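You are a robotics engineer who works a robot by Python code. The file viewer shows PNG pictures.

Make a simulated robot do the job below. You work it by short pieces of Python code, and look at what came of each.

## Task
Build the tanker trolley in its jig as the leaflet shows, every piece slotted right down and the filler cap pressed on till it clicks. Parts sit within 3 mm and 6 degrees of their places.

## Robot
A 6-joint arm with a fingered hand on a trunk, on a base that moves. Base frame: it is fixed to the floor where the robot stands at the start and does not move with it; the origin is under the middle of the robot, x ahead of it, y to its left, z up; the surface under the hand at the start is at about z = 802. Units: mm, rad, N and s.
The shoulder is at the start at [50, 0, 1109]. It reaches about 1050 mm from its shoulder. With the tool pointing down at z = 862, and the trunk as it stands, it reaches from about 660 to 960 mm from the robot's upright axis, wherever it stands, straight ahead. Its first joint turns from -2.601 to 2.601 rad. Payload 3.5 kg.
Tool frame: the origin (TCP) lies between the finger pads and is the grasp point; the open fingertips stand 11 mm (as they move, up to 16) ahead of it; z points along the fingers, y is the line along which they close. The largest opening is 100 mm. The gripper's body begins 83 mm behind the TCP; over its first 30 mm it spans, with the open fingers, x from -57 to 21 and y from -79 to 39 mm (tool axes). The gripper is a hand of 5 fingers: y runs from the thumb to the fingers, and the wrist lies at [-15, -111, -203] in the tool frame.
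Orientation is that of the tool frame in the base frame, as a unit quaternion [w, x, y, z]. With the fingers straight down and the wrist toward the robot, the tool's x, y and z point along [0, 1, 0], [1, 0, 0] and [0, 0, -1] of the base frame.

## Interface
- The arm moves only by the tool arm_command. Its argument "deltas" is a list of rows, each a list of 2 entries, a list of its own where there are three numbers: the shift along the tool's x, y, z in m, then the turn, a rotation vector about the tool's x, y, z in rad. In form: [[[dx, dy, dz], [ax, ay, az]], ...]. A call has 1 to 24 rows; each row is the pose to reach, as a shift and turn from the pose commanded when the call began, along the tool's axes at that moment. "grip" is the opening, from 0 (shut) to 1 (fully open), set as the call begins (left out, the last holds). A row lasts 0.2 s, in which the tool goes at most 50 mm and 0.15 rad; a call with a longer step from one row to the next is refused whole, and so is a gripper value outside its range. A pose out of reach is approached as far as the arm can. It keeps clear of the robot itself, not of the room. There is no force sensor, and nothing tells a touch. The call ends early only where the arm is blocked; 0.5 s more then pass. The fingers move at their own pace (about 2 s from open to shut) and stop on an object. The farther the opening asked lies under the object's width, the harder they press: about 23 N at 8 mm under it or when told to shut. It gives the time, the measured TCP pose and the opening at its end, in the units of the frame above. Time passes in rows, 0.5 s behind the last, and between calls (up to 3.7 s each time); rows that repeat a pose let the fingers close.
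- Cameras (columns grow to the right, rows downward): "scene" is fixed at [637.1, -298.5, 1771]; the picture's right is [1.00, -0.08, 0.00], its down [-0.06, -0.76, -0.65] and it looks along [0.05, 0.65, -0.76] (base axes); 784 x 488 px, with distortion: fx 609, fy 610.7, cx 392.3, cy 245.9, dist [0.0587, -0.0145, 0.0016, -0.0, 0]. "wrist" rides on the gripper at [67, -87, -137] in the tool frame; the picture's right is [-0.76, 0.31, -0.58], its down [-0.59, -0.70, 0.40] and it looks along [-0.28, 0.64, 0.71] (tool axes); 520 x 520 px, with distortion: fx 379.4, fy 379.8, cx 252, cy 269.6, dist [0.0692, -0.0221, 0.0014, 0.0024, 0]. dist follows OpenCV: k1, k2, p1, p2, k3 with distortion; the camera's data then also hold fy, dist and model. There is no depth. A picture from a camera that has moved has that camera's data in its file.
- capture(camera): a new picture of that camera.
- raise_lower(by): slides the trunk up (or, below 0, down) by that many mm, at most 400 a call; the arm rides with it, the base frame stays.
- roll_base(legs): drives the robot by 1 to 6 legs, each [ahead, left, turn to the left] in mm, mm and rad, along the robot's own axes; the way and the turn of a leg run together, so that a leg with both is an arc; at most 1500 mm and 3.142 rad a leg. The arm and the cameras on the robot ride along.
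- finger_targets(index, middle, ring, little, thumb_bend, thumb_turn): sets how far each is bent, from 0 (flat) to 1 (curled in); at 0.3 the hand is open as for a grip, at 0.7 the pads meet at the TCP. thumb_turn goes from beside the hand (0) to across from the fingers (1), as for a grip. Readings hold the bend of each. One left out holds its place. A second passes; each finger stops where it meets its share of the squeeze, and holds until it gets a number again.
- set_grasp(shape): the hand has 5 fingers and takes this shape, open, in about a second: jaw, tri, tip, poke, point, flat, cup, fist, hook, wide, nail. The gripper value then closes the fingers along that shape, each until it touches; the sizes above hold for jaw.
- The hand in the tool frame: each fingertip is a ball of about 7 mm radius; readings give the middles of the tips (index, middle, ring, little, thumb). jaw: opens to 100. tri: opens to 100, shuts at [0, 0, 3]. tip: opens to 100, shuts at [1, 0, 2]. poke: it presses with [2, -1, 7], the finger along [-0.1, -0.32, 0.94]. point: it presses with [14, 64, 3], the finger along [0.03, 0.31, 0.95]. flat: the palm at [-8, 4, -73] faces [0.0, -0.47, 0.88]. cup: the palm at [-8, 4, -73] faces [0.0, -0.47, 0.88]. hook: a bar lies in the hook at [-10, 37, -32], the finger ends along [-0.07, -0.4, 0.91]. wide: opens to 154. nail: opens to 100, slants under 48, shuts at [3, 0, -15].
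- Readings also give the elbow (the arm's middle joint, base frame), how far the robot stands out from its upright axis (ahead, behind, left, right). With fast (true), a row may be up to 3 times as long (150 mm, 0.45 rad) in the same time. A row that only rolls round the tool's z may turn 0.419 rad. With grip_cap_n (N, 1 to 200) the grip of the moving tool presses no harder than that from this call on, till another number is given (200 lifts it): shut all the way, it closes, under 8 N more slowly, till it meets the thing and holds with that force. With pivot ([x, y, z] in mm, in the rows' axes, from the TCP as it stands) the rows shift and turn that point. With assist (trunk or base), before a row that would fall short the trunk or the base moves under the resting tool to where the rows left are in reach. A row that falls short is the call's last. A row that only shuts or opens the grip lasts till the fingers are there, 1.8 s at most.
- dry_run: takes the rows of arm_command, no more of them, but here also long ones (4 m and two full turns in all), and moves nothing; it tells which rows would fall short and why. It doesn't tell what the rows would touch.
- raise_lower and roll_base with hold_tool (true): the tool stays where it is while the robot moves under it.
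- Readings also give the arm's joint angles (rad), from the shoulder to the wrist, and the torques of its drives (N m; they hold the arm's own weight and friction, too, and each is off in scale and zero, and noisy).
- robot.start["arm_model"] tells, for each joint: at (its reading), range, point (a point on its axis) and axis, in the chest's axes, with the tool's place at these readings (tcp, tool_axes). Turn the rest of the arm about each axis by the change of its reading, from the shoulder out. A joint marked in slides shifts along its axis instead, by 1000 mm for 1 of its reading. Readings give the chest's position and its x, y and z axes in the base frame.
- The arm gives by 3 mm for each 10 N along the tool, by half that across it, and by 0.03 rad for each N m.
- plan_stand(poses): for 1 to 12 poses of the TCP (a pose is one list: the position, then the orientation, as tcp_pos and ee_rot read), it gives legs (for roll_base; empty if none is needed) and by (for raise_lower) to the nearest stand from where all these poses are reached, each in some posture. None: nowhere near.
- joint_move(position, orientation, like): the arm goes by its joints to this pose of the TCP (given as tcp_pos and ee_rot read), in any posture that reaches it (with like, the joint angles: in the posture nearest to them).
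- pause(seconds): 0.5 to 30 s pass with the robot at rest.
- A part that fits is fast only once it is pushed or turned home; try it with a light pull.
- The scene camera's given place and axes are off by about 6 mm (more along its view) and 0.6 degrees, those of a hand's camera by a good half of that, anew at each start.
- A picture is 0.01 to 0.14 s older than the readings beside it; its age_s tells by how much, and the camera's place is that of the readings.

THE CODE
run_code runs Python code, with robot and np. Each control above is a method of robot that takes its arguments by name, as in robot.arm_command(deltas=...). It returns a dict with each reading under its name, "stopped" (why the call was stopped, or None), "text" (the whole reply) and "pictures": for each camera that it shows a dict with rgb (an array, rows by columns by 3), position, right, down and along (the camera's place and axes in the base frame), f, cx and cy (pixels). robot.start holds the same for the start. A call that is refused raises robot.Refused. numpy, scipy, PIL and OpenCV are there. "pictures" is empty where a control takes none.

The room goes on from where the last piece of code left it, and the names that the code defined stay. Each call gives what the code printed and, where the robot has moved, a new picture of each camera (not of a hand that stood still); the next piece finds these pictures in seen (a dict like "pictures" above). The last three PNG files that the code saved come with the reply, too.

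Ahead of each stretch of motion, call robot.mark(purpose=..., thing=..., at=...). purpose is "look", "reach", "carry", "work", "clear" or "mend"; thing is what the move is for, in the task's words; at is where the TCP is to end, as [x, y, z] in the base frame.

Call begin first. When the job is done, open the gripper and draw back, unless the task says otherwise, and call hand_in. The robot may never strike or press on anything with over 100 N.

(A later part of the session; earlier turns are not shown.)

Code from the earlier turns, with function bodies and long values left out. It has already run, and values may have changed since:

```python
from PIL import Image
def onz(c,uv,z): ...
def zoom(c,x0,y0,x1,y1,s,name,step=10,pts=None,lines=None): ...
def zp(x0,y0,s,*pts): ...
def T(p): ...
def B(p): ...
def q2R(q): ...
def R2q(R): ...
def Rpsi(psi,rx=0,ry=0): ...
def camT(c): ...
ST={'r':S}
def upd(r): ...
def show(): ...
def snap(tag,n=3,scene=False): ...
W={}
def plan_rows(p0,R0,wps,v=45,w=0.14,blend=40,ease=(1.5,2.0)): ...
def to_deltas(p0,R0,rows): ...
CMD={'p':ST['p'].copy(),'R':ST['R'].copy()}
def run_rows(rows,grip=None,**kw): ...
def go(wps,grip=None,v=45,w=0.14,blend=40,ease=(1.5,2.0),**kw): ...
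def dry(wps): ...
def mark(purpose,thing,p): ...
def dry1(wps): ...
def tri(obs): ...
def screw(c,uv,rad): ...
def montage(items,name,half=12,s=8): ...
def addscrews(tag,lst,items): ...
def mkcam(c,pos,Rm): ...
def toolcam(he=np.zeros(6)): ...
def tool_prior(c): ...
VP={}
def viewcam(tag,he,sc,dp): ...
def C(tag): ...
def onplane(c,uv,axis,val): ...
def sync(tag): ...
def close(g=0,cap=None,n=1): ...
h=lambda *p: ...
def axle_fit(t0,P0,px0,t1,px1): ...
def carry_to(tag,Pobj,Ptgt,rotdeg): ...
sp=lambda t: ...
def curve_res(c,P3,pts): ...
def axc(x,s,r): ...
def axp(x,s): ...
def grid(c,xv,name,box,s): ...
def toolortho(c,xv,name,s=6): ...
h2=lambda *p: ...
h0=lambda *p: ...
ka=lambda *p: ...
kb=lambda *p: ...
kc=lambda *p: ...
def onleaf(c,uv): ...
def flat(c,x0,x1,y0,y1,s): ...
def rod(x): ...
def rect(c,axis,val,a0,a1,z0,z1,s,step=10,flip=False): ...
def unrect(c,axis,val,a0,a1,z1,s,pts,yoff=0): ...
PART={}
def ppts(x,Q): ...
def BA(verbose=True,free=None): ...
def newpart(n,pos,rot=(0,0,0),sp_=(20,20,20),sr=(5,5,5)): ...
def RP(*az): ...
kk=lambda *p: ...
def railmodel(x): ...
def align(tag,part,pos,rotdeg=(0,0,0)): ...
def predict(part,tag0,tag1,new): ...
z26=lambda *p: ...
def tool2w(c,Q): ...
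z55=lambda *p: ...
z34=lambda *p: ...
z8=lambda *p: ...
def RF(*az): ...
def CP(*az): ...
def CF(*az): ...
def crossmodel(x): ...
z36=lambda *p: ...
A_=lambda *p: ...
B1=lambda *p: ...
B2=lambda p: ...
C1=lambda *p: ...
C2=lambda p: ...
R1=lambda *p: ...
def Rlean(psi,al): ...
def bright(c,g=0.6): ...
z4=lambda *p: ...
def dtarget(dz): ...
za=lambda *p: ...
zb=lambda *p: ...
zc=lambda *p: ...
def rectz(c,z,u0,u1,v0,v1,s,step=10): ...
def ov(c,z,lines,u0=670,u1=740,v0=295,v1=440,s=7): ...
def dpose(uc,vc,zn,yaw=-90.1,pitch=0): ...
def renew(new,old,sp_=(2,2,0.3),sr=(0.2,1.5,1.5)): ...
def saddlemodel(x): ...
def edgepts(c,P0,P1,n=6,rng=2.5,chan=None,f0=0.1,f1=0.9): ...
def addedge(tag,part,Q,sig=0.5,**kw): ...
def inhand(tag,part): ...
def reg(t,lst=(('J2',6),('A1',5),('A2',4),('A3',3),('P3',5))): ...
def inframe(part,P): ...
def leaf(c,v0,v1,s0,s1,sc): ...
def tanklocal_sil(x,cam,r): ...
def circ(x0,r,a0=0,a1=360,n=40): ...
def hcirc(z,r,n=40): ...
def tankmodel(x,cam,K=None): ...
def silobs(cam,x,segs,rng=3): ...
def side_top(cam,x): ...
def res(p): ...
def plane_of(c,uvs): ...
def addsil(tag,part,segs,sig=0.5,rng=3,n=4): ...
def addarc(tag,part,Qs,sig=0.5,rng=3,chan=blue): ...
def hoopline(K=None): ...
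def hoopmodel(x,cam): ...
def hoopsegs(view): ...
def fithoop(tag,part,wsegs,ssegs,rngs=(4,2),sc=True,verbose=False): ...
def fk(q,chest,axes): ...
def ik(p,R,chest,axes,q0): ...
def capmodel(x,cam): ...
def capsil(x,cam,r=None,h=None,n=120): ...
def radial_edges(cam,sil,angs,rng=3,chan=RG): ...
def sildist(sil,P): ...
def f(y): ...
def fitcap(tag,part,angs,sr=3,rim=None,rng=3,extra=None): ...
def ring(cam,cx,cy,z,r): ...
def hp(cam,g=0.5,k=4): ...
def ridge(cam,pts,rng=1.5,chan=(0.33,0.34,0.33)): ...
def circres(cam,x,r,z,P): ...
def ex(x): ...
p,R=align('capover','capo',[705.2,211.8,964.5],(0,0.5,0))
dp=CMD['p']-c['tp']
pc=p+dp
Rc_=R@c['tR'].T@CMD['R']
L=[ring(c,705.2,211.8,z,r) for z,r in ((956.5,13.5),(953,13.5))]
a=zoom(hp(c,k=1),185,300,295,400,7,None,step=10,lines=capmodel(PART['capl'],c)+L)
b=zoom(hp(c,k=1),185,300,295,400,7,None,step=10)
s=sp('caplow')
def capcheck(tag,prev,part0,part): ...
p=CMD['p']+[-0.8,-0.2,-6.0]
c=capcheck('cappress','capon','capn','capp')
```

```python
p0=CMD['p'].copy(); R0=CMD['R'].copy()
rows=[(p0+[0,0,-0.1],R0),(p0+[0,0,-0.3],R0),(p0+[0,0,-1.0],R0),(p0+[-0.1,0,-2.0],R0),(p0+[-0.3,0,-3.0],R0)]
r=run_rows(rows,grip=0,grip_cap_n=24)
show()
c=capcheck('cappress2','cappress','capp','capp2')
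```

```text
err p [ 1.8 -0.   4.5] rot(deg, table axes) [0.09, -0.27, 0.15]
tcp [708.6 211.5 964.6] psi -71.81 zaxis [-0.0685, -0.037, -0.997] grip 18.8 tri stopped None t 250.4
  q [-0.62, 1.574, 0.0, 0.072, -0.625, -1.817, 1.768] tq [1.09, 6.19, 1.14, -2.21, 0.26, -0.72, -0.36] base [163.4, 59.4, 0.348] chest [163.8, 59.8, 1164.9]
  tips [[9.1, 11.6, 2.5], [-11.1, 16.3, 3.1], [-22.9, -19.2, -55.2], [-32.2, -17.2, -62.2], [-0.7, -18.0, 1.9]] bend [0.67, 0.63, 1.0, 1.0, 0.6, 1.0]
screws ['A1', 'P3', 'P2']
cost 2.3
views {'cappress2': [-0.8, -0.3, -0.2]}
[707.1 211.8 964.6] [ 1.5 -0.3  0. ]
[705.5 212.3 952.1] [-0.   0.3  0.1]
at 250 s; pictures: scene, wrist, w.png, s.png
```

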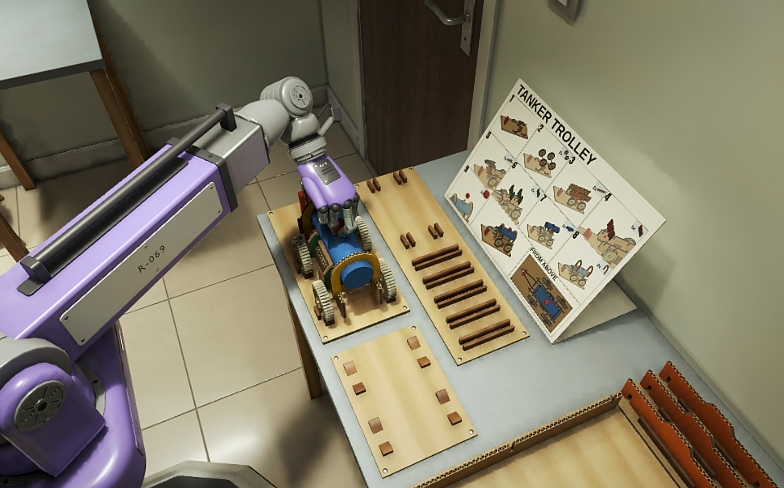

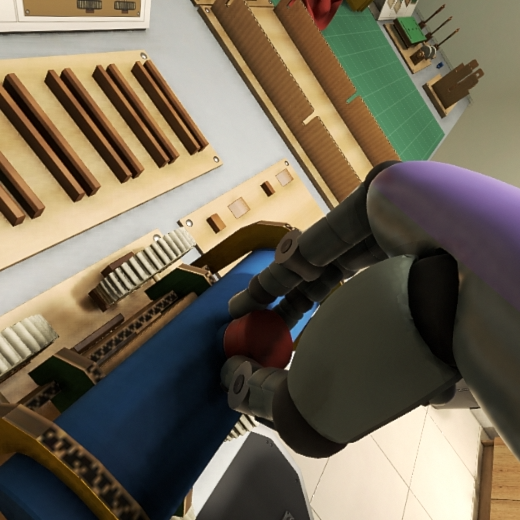

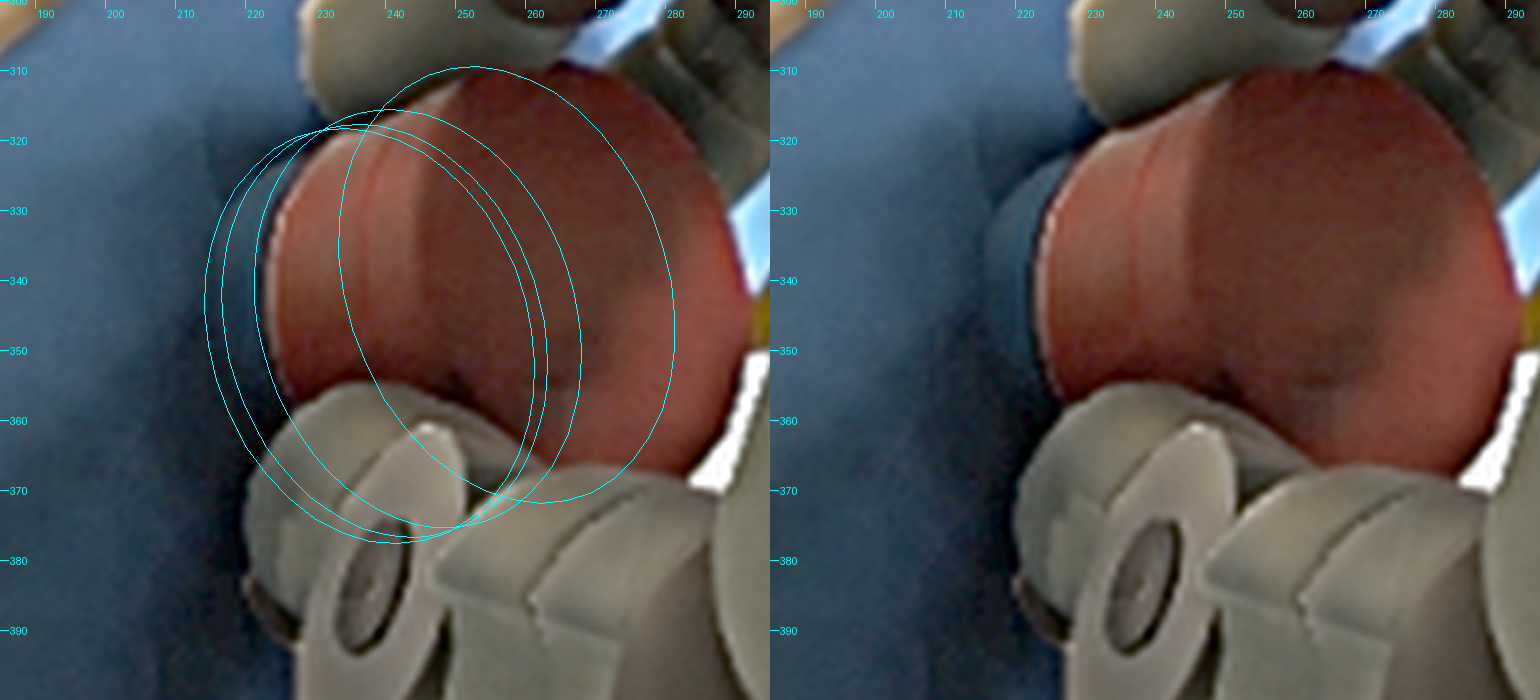

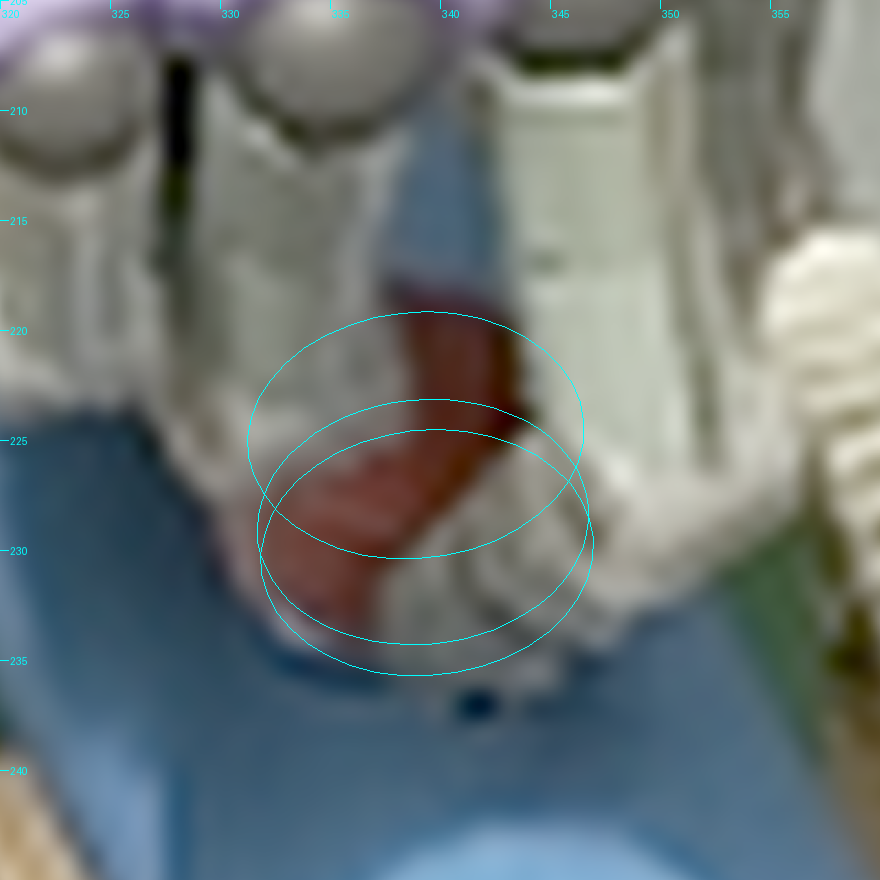

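```python
p0=CMD['p'].copy(); R0=CMD['R'].copy()
mark('work','filler cap',[705,212.8,982])
Rv=Rpsi(-72)
rows=[(p0+[0.3,0,3],R0),(p0+[0.6,0,5.5],R0),(p0+[0.6,0,7],R0)]+plan_rows(p0+[0.6,0,7],R0,[([707,211.8,980],R0,8),([705.6,213.1,992],Rv,8)],ease=(1,1),blend=10)
r=run_rows(rows,grip=0.38,grip_cap_n=10)
r=go([([705.6,213.1,990],Rv,0.6)],grip=0,ease=(0.5,0.5))
show()
snap('captop',6,True); W['captop']['sig']=(1.2,0.002); VP['captop']=VP['capover'].copy()
c=reg('captop',[('A1',4),('A2',3),('P3',4),('P2',3)]); print(c['tp'],ST['p']-c['tp'])
newpart('capS',[705.2,211.9,958.4],sp_=(2,2,1))
tips=c['tp']+np.array(ST['r']['fingertips'])[[0,1,4]]@c['tR'].T; print(tips-[705.2,211.9,972.5])
a=zoom(hp(c,k=1),175,290,285,400,7,None,step=10,lines=capmodel(PART['capS'],c)); b=zoom(hp(c,k=1),175,290,285,400,7,None,step=10)
Image.fromarray(np.hstack([np.array(a),np.array(b)])).save('w.png')
s=sp('captop'); zoom(bright(s,0.5),320,205,360,245,22,'s.png',step=5,lines=capmodel(PART['capS'],s))
```

```text
err p [1.7 0.3 1.6] rot(deg, table axes) [-0.23, -0.11, 0.12]
err p [ 0.4 -0.7  1.9] rot(deg, table axes) [-0.23, -0.11, 0.12]
tcp [706.  212.4 991.9] psi -71.88 zaxis [0.0019, -0.004, -1.0] grip 0.1 tri stopped None t 255.4
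  q [-0.628, 1.623, 0.0, 0.056, -0.632, -1.799, 1.791] tq [1.09, 9.7, 1.2, 0.87, -0.8, -0.24, -0.21] base [163.4, 59.3, 0.348] chest [164.1, 60.0, 1164.8]
  tips [[8.2, 4.6, 0.5], [-9.7, 3.6, 4.1], [-24.1, -18.4, -48.2], [-30.8, -18.5, -57.8], [-0.2, -2.4, 2.2]] bend [0.71, 0.71, 0.98, 1.0, 0.7, 1.0]
screws ['A1', 'A2', 'P3', 'P2']
cost 2.0
views {'captop': [-0.5, 0.4, -0.9]}
[705.2 212.9 990.3] [ 0.8 -0.5  1.6]
[[ 9.2 -0.9 17.3]
 [-8.1 -5.5 13.7]
 [-0.9  3.2 15.6]]
at 255 s; pictures: scene, wrist, w.png, s.png
```

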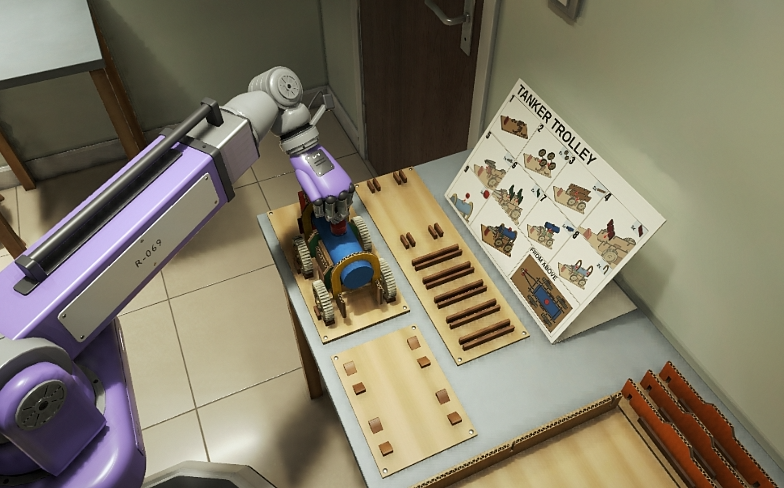

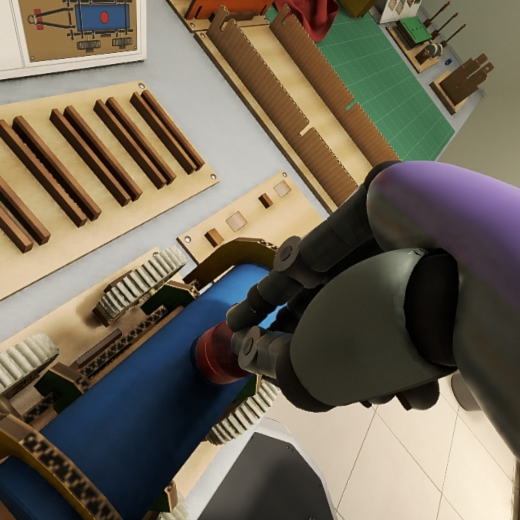

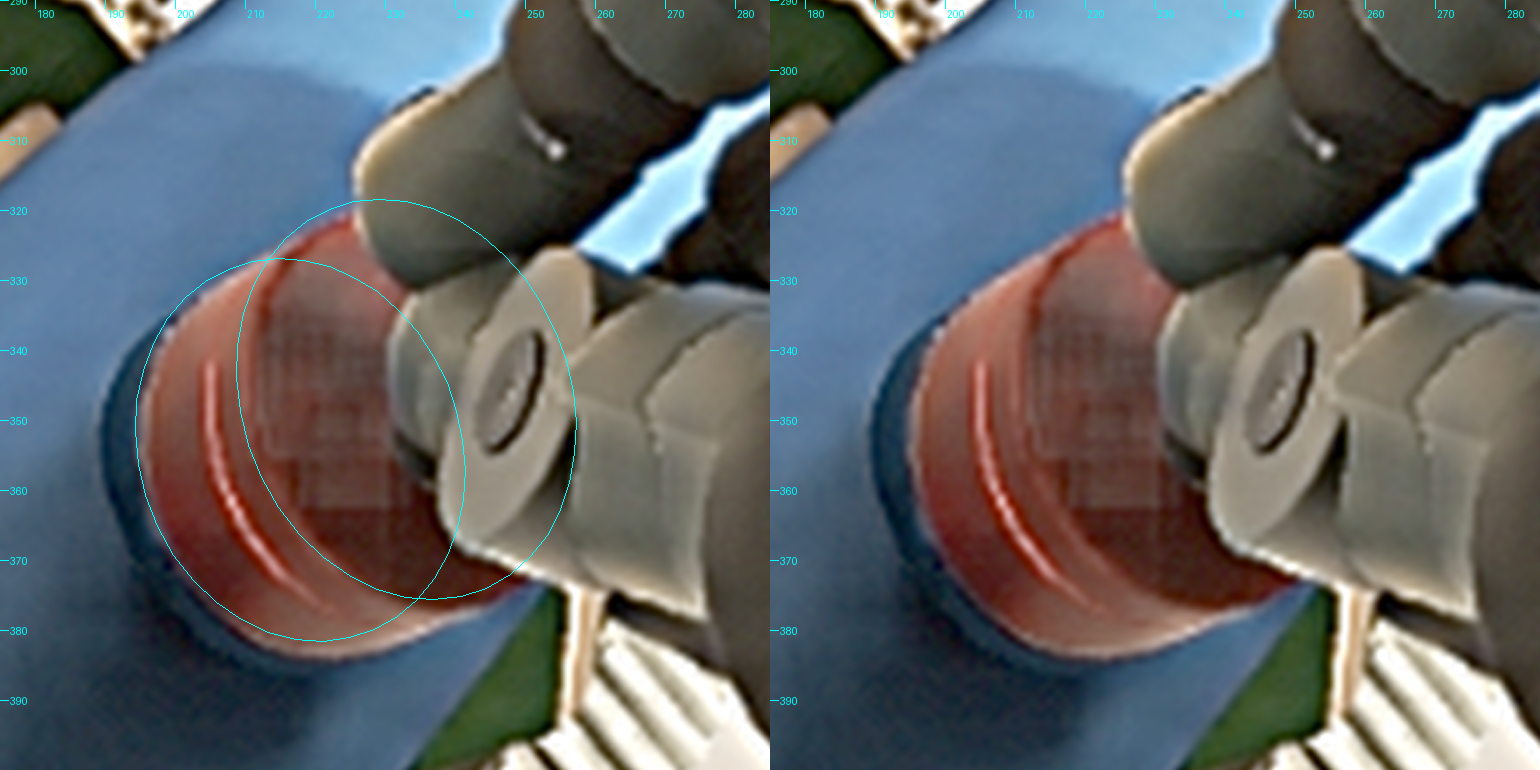

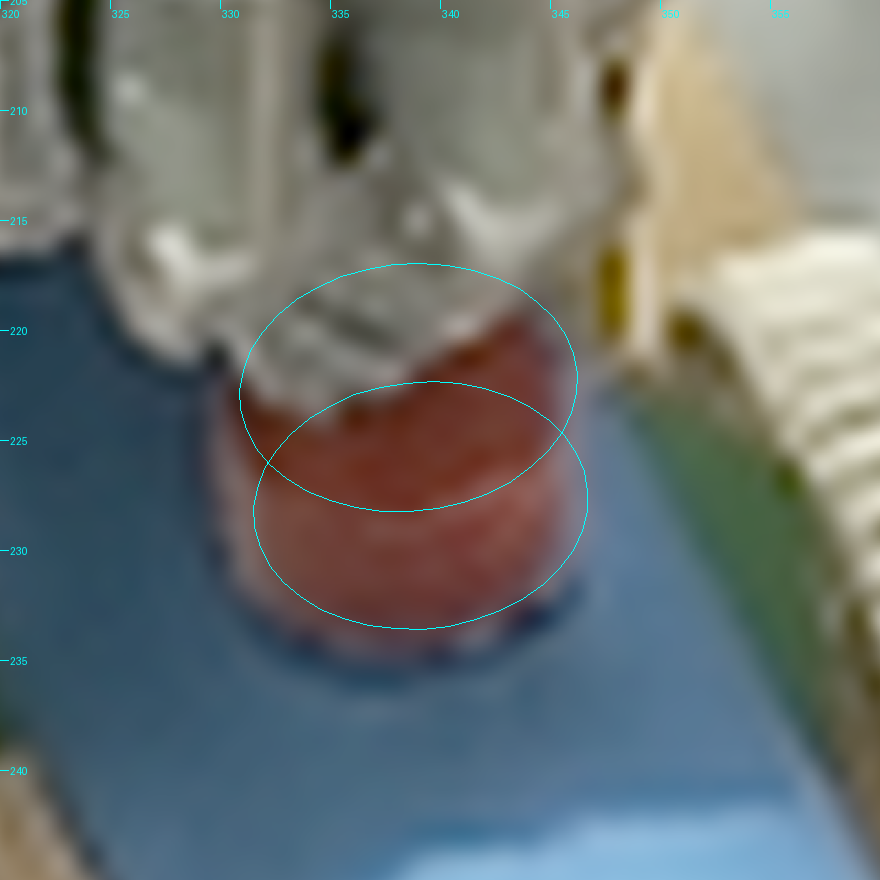

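```python
tq0=np.array(ST['r']['joint torques'])
r=go([([704.6,213.5,983],Rv,4),([704.3,213.5,971.5],Rv,2.5)],blend=3,ease=(1,1.5))
show(); print('dtq',np.array(ST['r']['joint torques'])-tq0)
def capview(tag,prev):
    snap(tag,6,True); W[tag]['sig']=(1.2,0.002); VP[tag]=VP[prev].copy()
    c=reg(tag,[('A1',4),('A2',3),('P3',4),('P2',3)]); print(c['tp'],'lag',c['tp']-CMD['p'])
    a=zoom(hp(c,k=1),185,285,295,395,7,None,step=10,lines=capmodel(PART['capS'],c)); b=zoom(hp(c,k=1),185,285,295,395,7,None,step=10)
    Image.fromarray(np.hstack([np.array(a),np.array(b)])).save('w.png')
    s=sp(tag); zoom(bright(s,0.5),320,205,360,245,22,'s.png',step=5,lines=capmodel(PART['capS'],s)); return c
PART['capS'][:3]=[704.2,211.9,958.4]
c=capview('cappush','captop')
```

```text
err p [ 0.6 -0.6 11.7] rot(deg, table axes) [-0.24, -0.45, 0.27]
tcp [704.9 212.9 983.2] psi -71.73 zaxis [0.0079, -0.0041, -1.0] grip 0.1 tri stopped None t 257.2
  q [-0.632, 1.604, 0.0, 0.054, -0.632, -1.784, 1.805] tq [1.56, 1.11, 0.84, -1.5, 1.6, -0.33, -0.46] base [163.4, 59.4, 0.348] chest [163.5, 58.7, 1165.5]
  tips [[7.3, 6.2, 2.0], [-10.2, 3.5, 2.6], [-22.8, -20.7, -55.5], [-32.0, -16.8, -62.9], [1.2, -1.6, 2.0]] bend [0.71, 0.72, 1.0, 1.0, 0.7, 1.0]
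dtq [ 0.5 -8.6 -0.4 -2.4  2.4 -0.1 -0.2]
screws ['A1', 'A2', 'P3', 'P2']
cost 2.4
views {'cappush': [-0.7, 0.4, -0.8]}
[703.4 213.7 981.6] lag [-0.9  0.2 10.1]
at 257 s; pictures: scene, wrist, w.png, s.png
```

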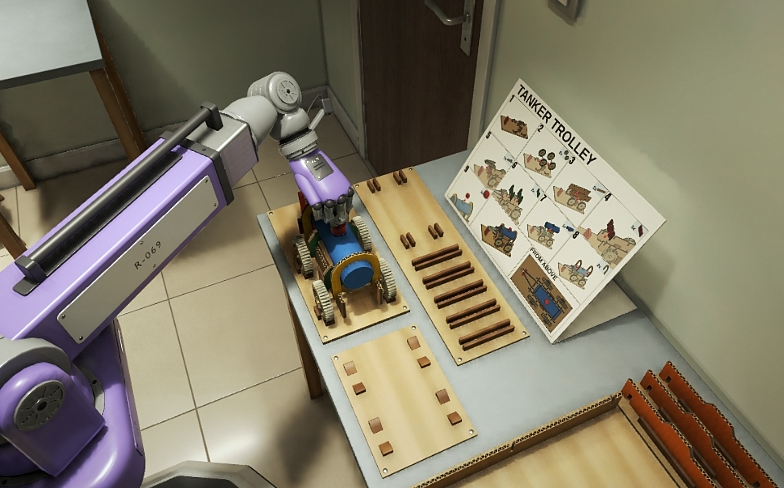

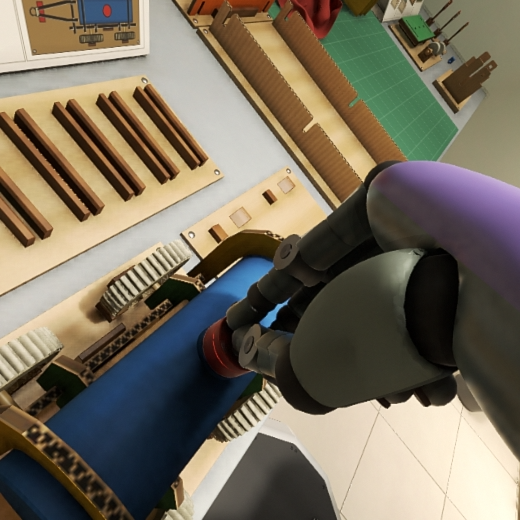

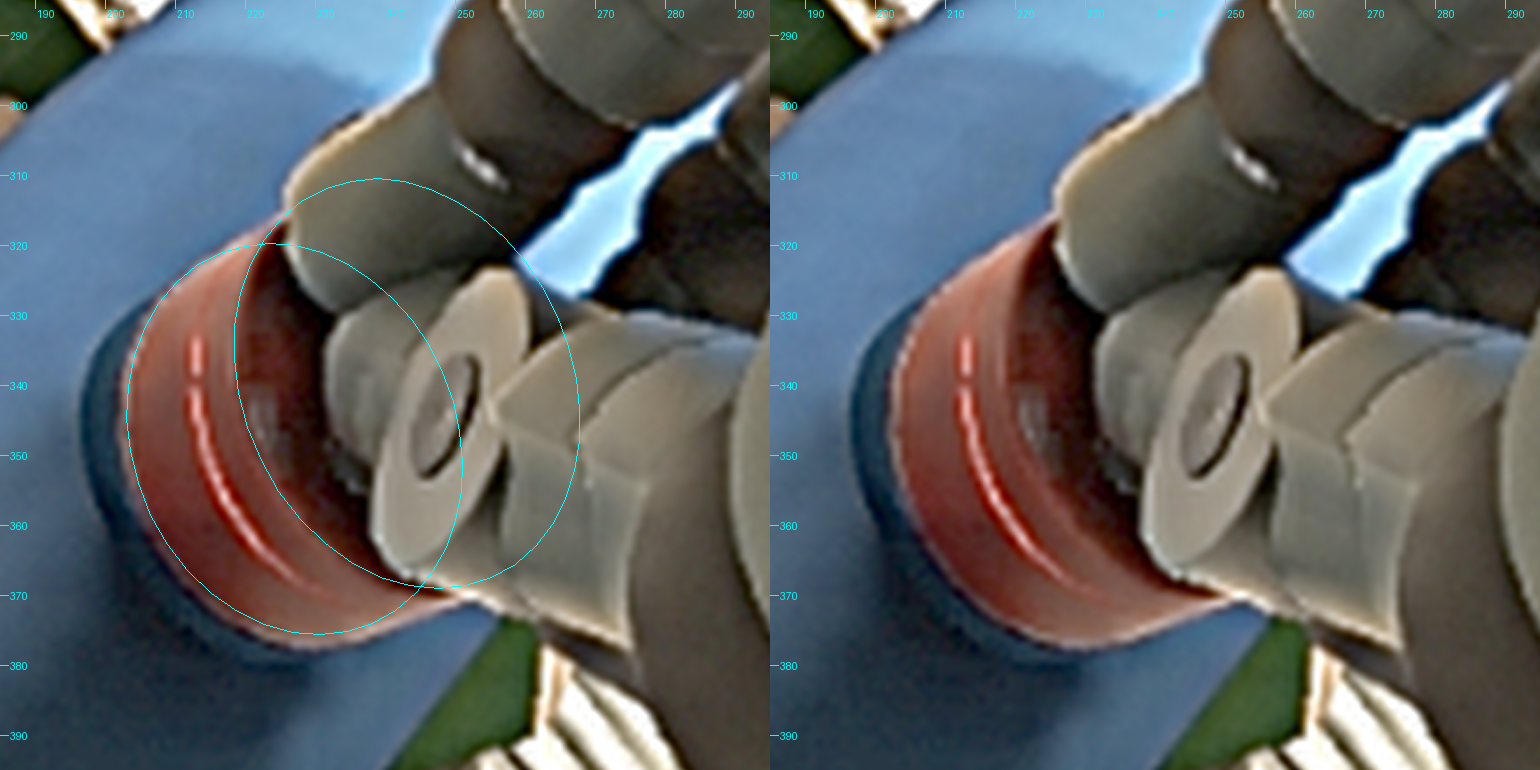

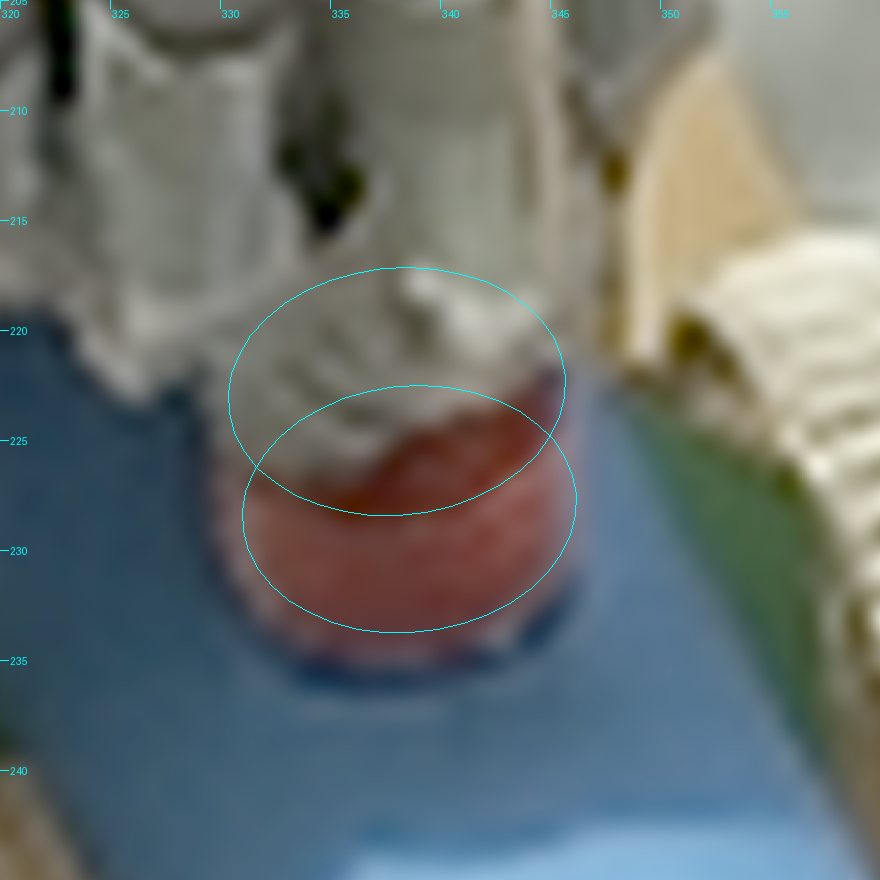

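```python
r=run_rows([(np.array([704.3,213.5,z]),Rv) for z in (970,968.3,967.5)])
print('peak',np.array(ST['r']['joint torques'])-tq0, ST['p'])
r=go([([704.8,212.9,988],Rv,8)],ease=(1,1))
rows=[(np.array([705.0,212.6,988.3]),Rv),(np.array([705.3,212.3,988.3]),Rv),(np.array([705.5,212.0,988]),Rv),(np.array([705.7,211.7,987]),Rv)]
rows+=plan_rows(rows[-1][0],Rv,[([705.7,211.4,971.5],Rv,6)],ease=(1,1.5))
r=run_rows(rows,grip=0.40)
show()
r=close(0,12,5); show()
c=capview('capre','captop')
```

```text
err p [ 0.4 -0.5 15.2] rot(deg, table axes) [-0.24, -0.45, 0.27]
peak [  1.  -13.   -0.2  -2.7   3.1   0.1  -0.3] [704.7 213.  982.7]
err p [ 1.5 -0.3  0.7] rot(deg, table axes) [-0.35, -0.11, 0.12]
err p [0.9 0.1 1.3] rot(deg, table axes) [-0.35, -0.11, 0.12]
tcp [706.6 211.5 972.8] psi -71.88 zaxis [0.0019, -0.006, -1.0] grip 40.5 tri stopped None t 262.4
  q [-0.627, 1.587, 0.0, 0.054, -0.628, -1.77, 1.81] tq [1.56, 9.38, 1.28, 0.01, -0.77, -0.18, -0.2] base [163.4, 59.3, 0.348] chest [164.5, 60.7, 1165.3]
  tips [[8.7, 27.9, 4.3], [-7.8, 27.3, 3.1], [-22.6, -17.4, -41.4], [-32.9, -15.1, -47.6], [0.2, -28.0, 2.5]] bend [0.54, 0.54, 0.94, 0.96, 0.53, 1.0]
err p [1.5 0.  0.2] rot(deg, table axes) [-0.35, -0.11, 0.12]
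tcp [707.2 211.4 971.7] psi -71.88 zaxis [0.0019, -0.006, -1.0] grip 19.7 tri stopped None t 264.6
  q [-0.627, 1.588, 0.0, 0.054, -0.628, -1.77, 1.81] tq [1.18, 9.12, 1.05, -0.05, -0.72, -0.25, -0.24] base [163.4, 59.3, 0.348] chest [164.5, 60.7, 1165.3]
  tips [[8.2, 13.9, 4.3], [-9.1, 17.6, 4.8], [-22.7, -19.9, -51.3], [-31.3, -18.0, -59.9], [-0.2, -20.0, 2.9]] bend [0.64, 0.62, 1.0, 1.0, 0.61, 1.0]
screws ['A1', 'A2', 'P3', 'P2']
cost 1.4
views {'capre': [-0.2, -0.1, -0.7]}
[705.5 211.7 971.4] lag [-0.2  0.3 -0.1]
at 265 s; pictures: scene, wrist, w.png, s.png
```

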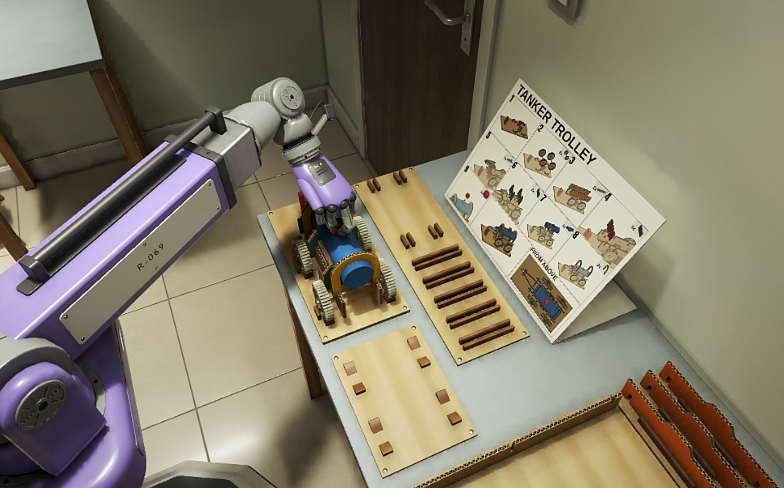

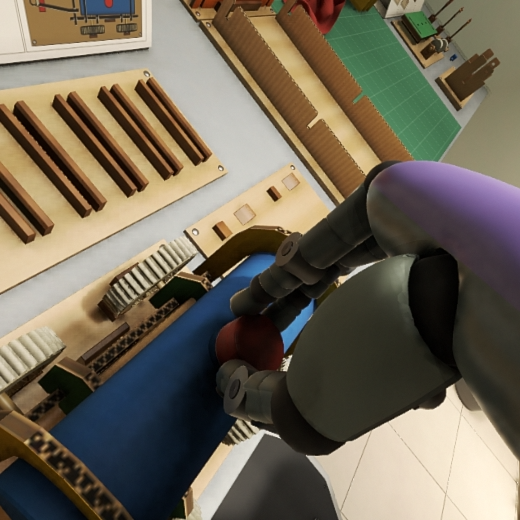

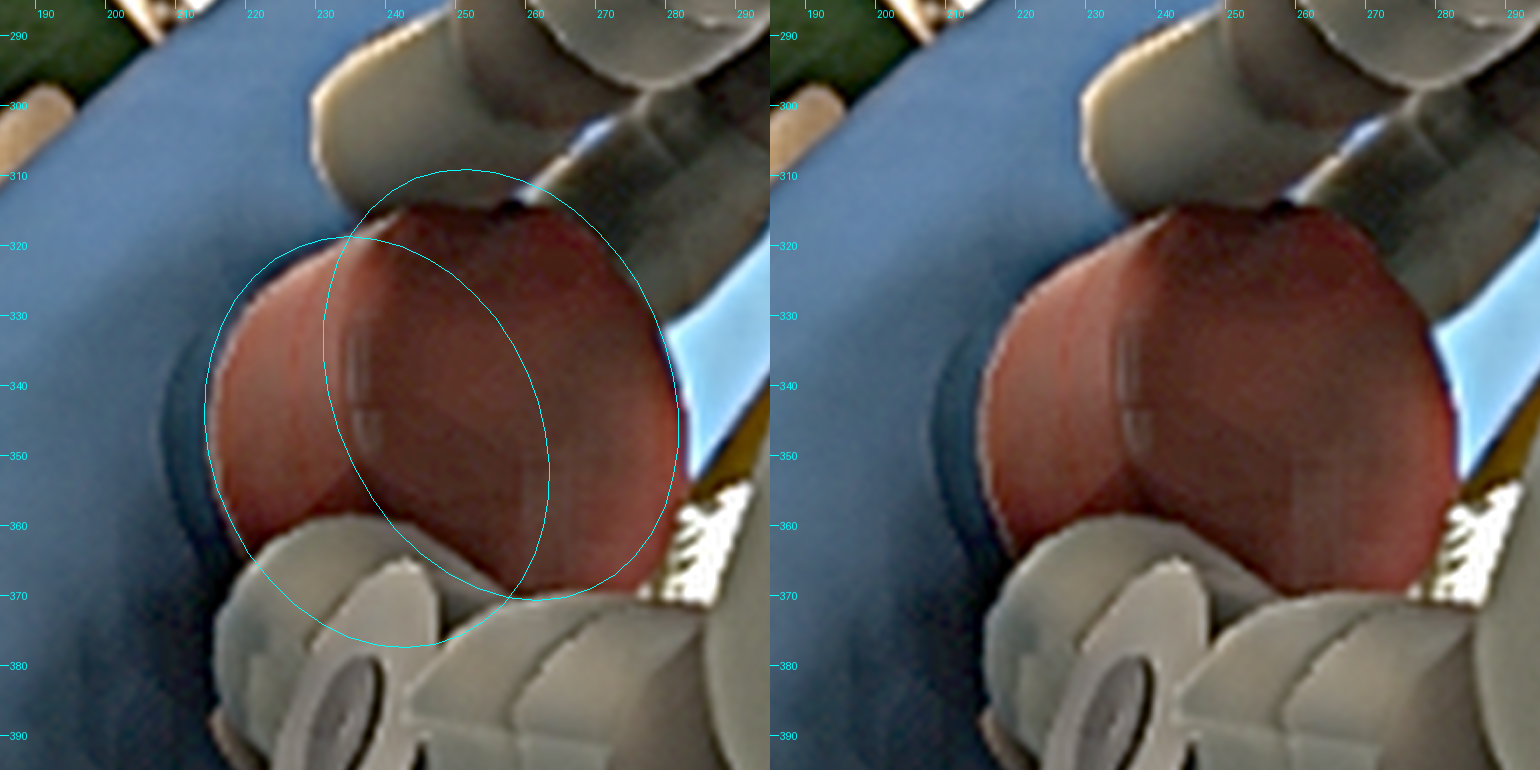

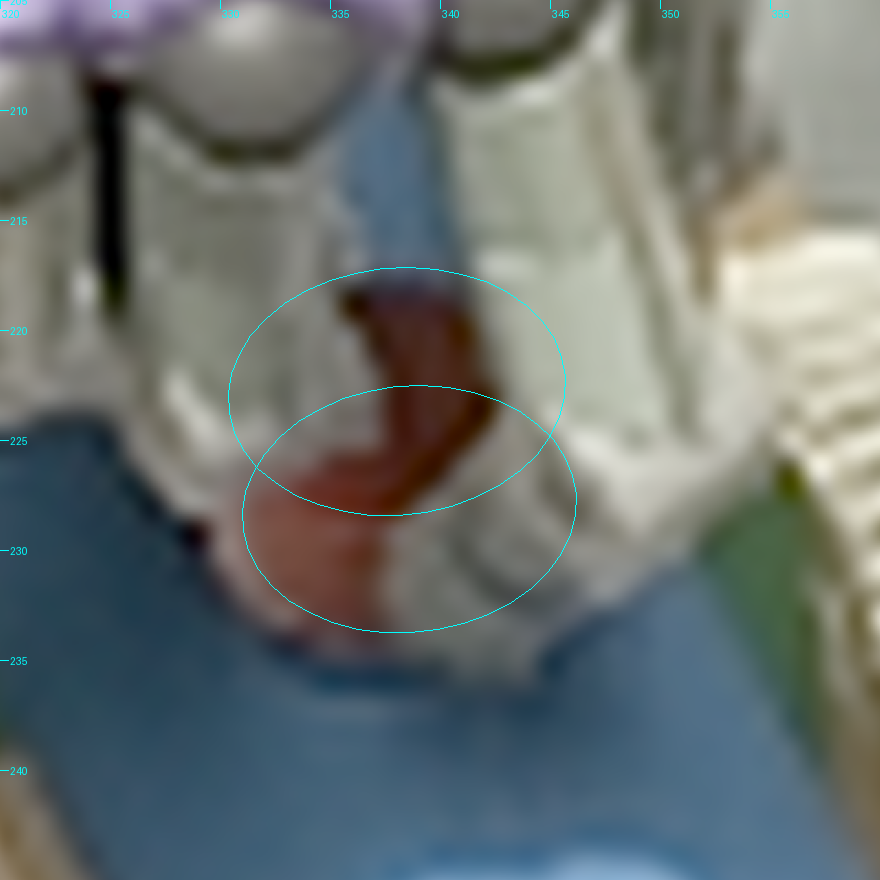

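```python
p0=CMD['p'].copy()
r=go([(p0+[0.5,0,3.5],Rv,1.3)],ease=(1,1)); show()
c=capview('cappull','capre')
A=C('capre'); Bc=C('cappull')
Image.fromarray(np.hstack([np.array(zoom(hp(x,k=1),60,220,300,480,3.2,None,step=20)) for x in (A,Bc)])).save('w2.png')
d=np.abs(A['rgb'].astype(int)-Bc['rgb'].astype(int)).sum(2)
Image.fromarray(np.clip(d*3,0,255).astype(np.uint8)).resize((1040,1040)).save('s.png')
```

```text
err p [1.9 0.6 0.1] rot(deg, table axes) [-0.35, -0.11, 0.12]
tcp [708.1 212.  975.1] psi -71.88 zaxis [0.0019, -0.006, -1.0] grip 19.1 tri stopped None t 265.7
  q [-0.627, 1.593, 0.0, 0.054, -0.628, -1.775, 1.806] tq [1.21, 9.77, 1.2, 0.23, -0.89, -0.35, -0.26] base [163.4, 59.3, 0.348] chest [164.5, 60.7, 1165.3]
  tips [[8.2, 13.9, 4.3], [-8.6, 18.5, 4.3], [-23.6, -19.0, -55.4], [-32.3, -17.9, -61.8], [-0.3, -20.0, 3.6]] bend [0.64, 0.61, 1.0, 1.0, 0.61, 1.0]
screws ['A1', 'A2', 'P3', 'P2']
cappull {'A2': [-1.1, 0.9]}
cost 5.3
views {'cappull': [-1.2, -0.1, -0.7]}
[705.9 211.9 974.8] lag [-0.3  0.5 -0.2]
at 266 s; pictures: scene, wrist, w.png, w2.png, s.png
```

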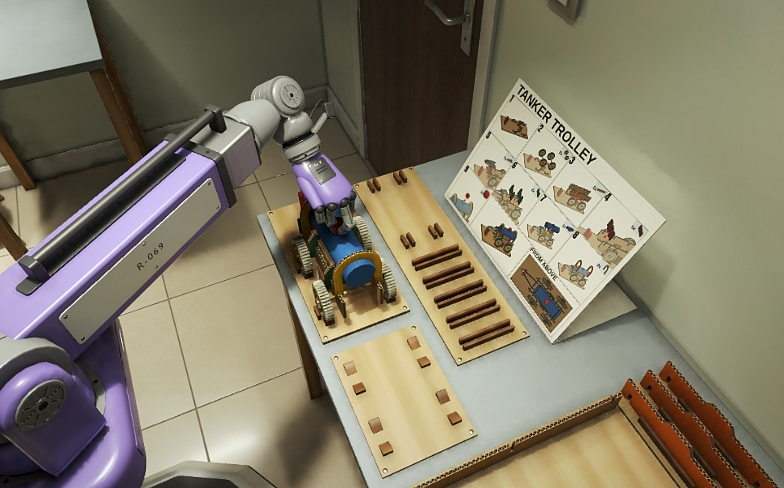

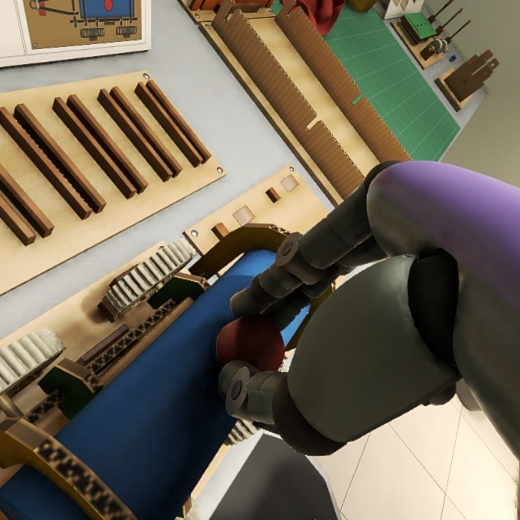

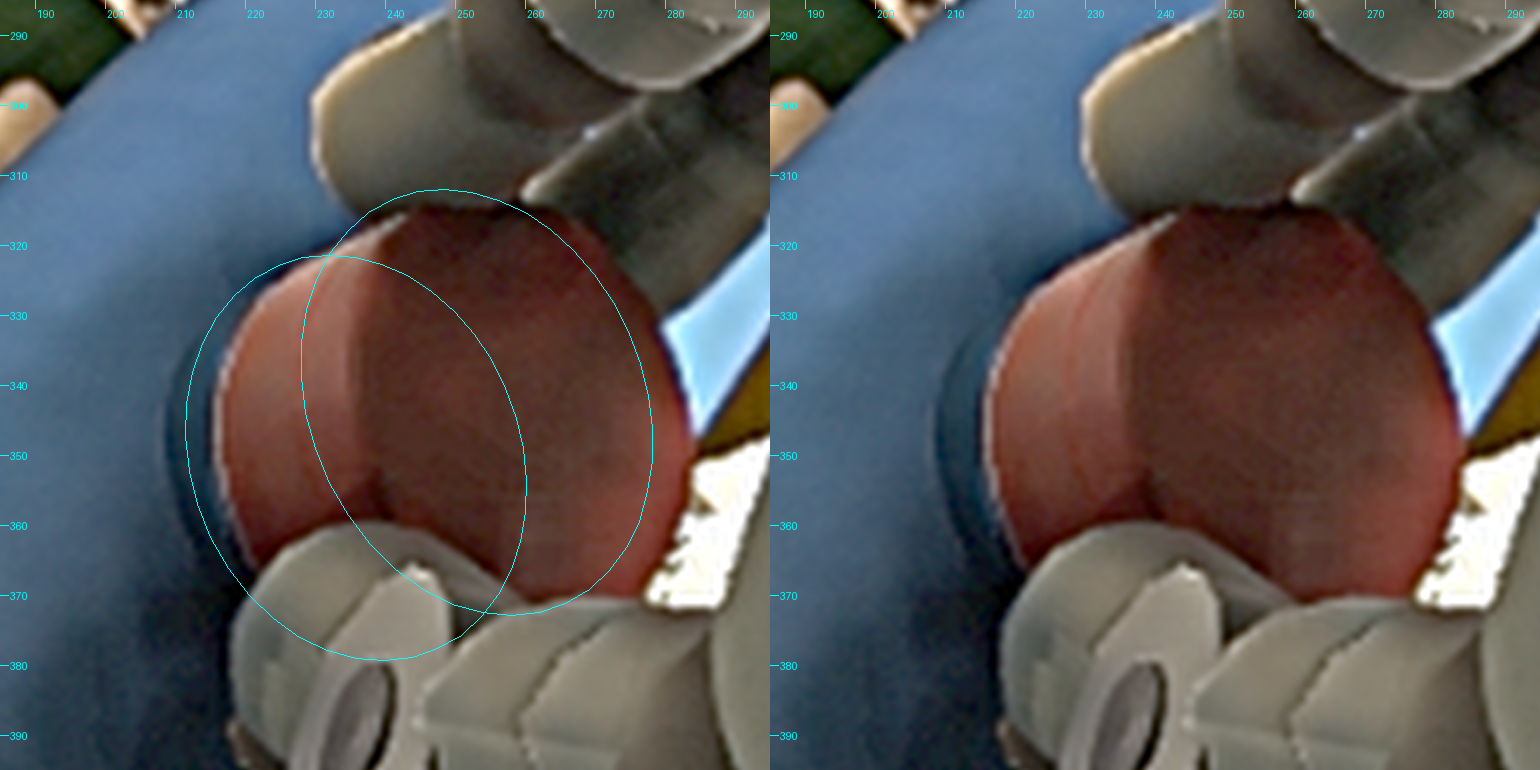

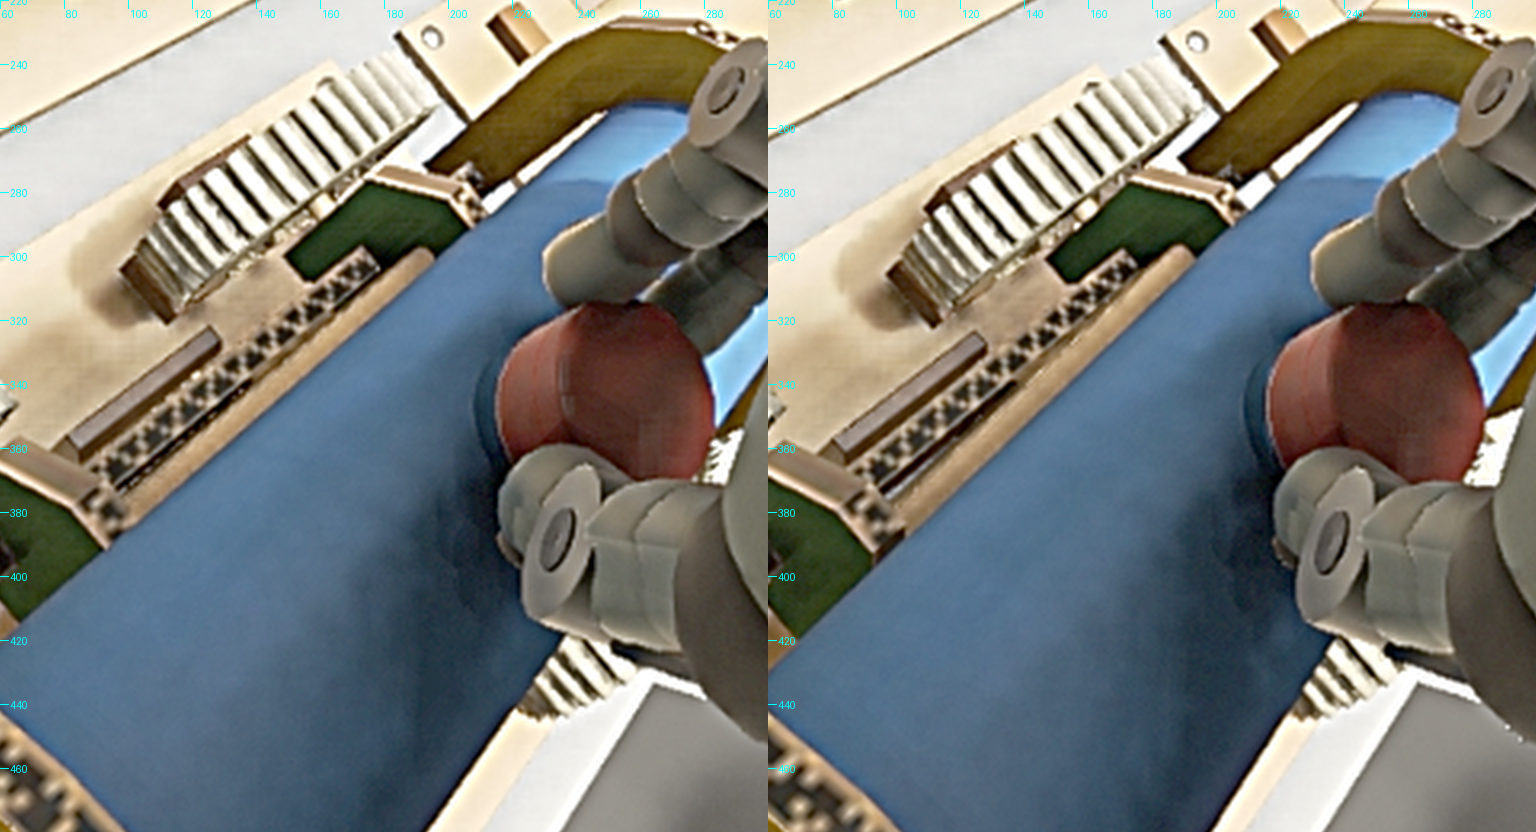

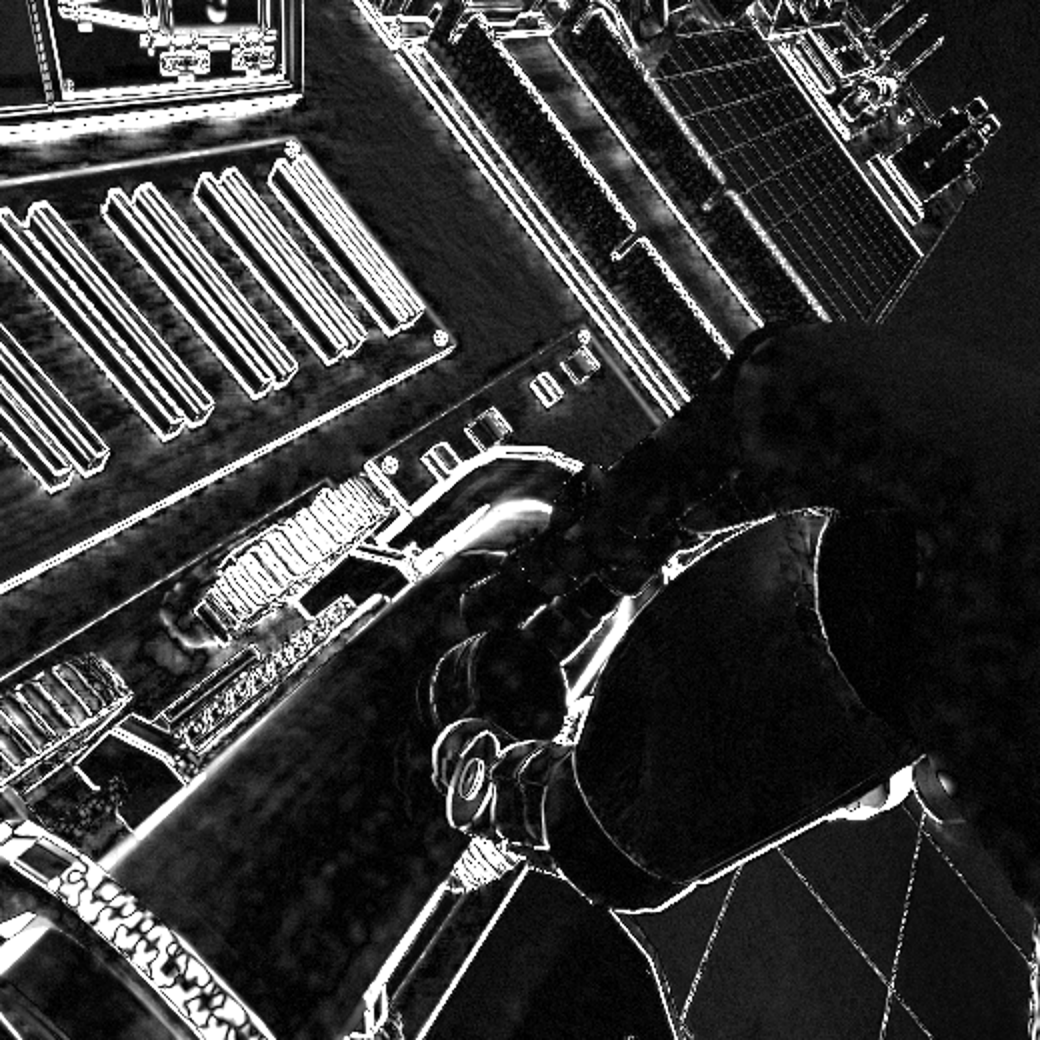

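```python
r=go([(p0+[1.0,0,-1.5],Rv,1.5)],ease=(1,1)); show()
c=capview('capback','capre')
A=C('capre'); Bc=C('capback')
Image.fromarray(np.hstack([np.array(zoom(hp(x,k=1),0,220,300,520,2.6,None,step=20)) for x in (A,Bc)])).save('w2.png')
s=sp('capback'); zoom(bright(s,0.7),280,170,410,320,7,'s.png',step=10,lines=hoopmodel(PART['h1f'],s)[:1]+hoopmodel(PART['h2f'],s)[:1])
```

```text
err p [0.6 0.9 0.4] rot(deg, table axes) [-0.35, -0.11, 0.12]
tcp [707.3 212.3 970.4] psi -71.88 zaxis [0.0019, -0.006, -1.0] grip 20.4 tri stopped None t 267.4
  q [-0.625, 1.587, 0.0, 0.056, -0.628, -1.768, 1.81] tq [1.28, 8.32, 0.97, -0.35, -0.63, -0.3, -0.29] base [163.4, 59.3, 0.348] chest [164.3, 60.7, 1165.3]
  tips [[9.5, 14.1, 3.6], [-8.6, 17.0, 3.4], [-23.6, -19.0, -55.4], [-32.9, -16.8, -62.8], [0.3, -18.8, 3.0]] bend [0.65, 0.62, 1.0, 1.0, 0.61, 1.0]
screws ['A1', 'A2', 'P3', 'P2']
capback {'A2': [-1.0, 0.7]}
cost 4.9
views {'capback': [-0.5, -0.8, -1.0]}
[706.7 212.  970.1] lag [0.  0.6 0.1]
at 267 s; pictures: scene, wrist, w.png, w2.png, s.png
```

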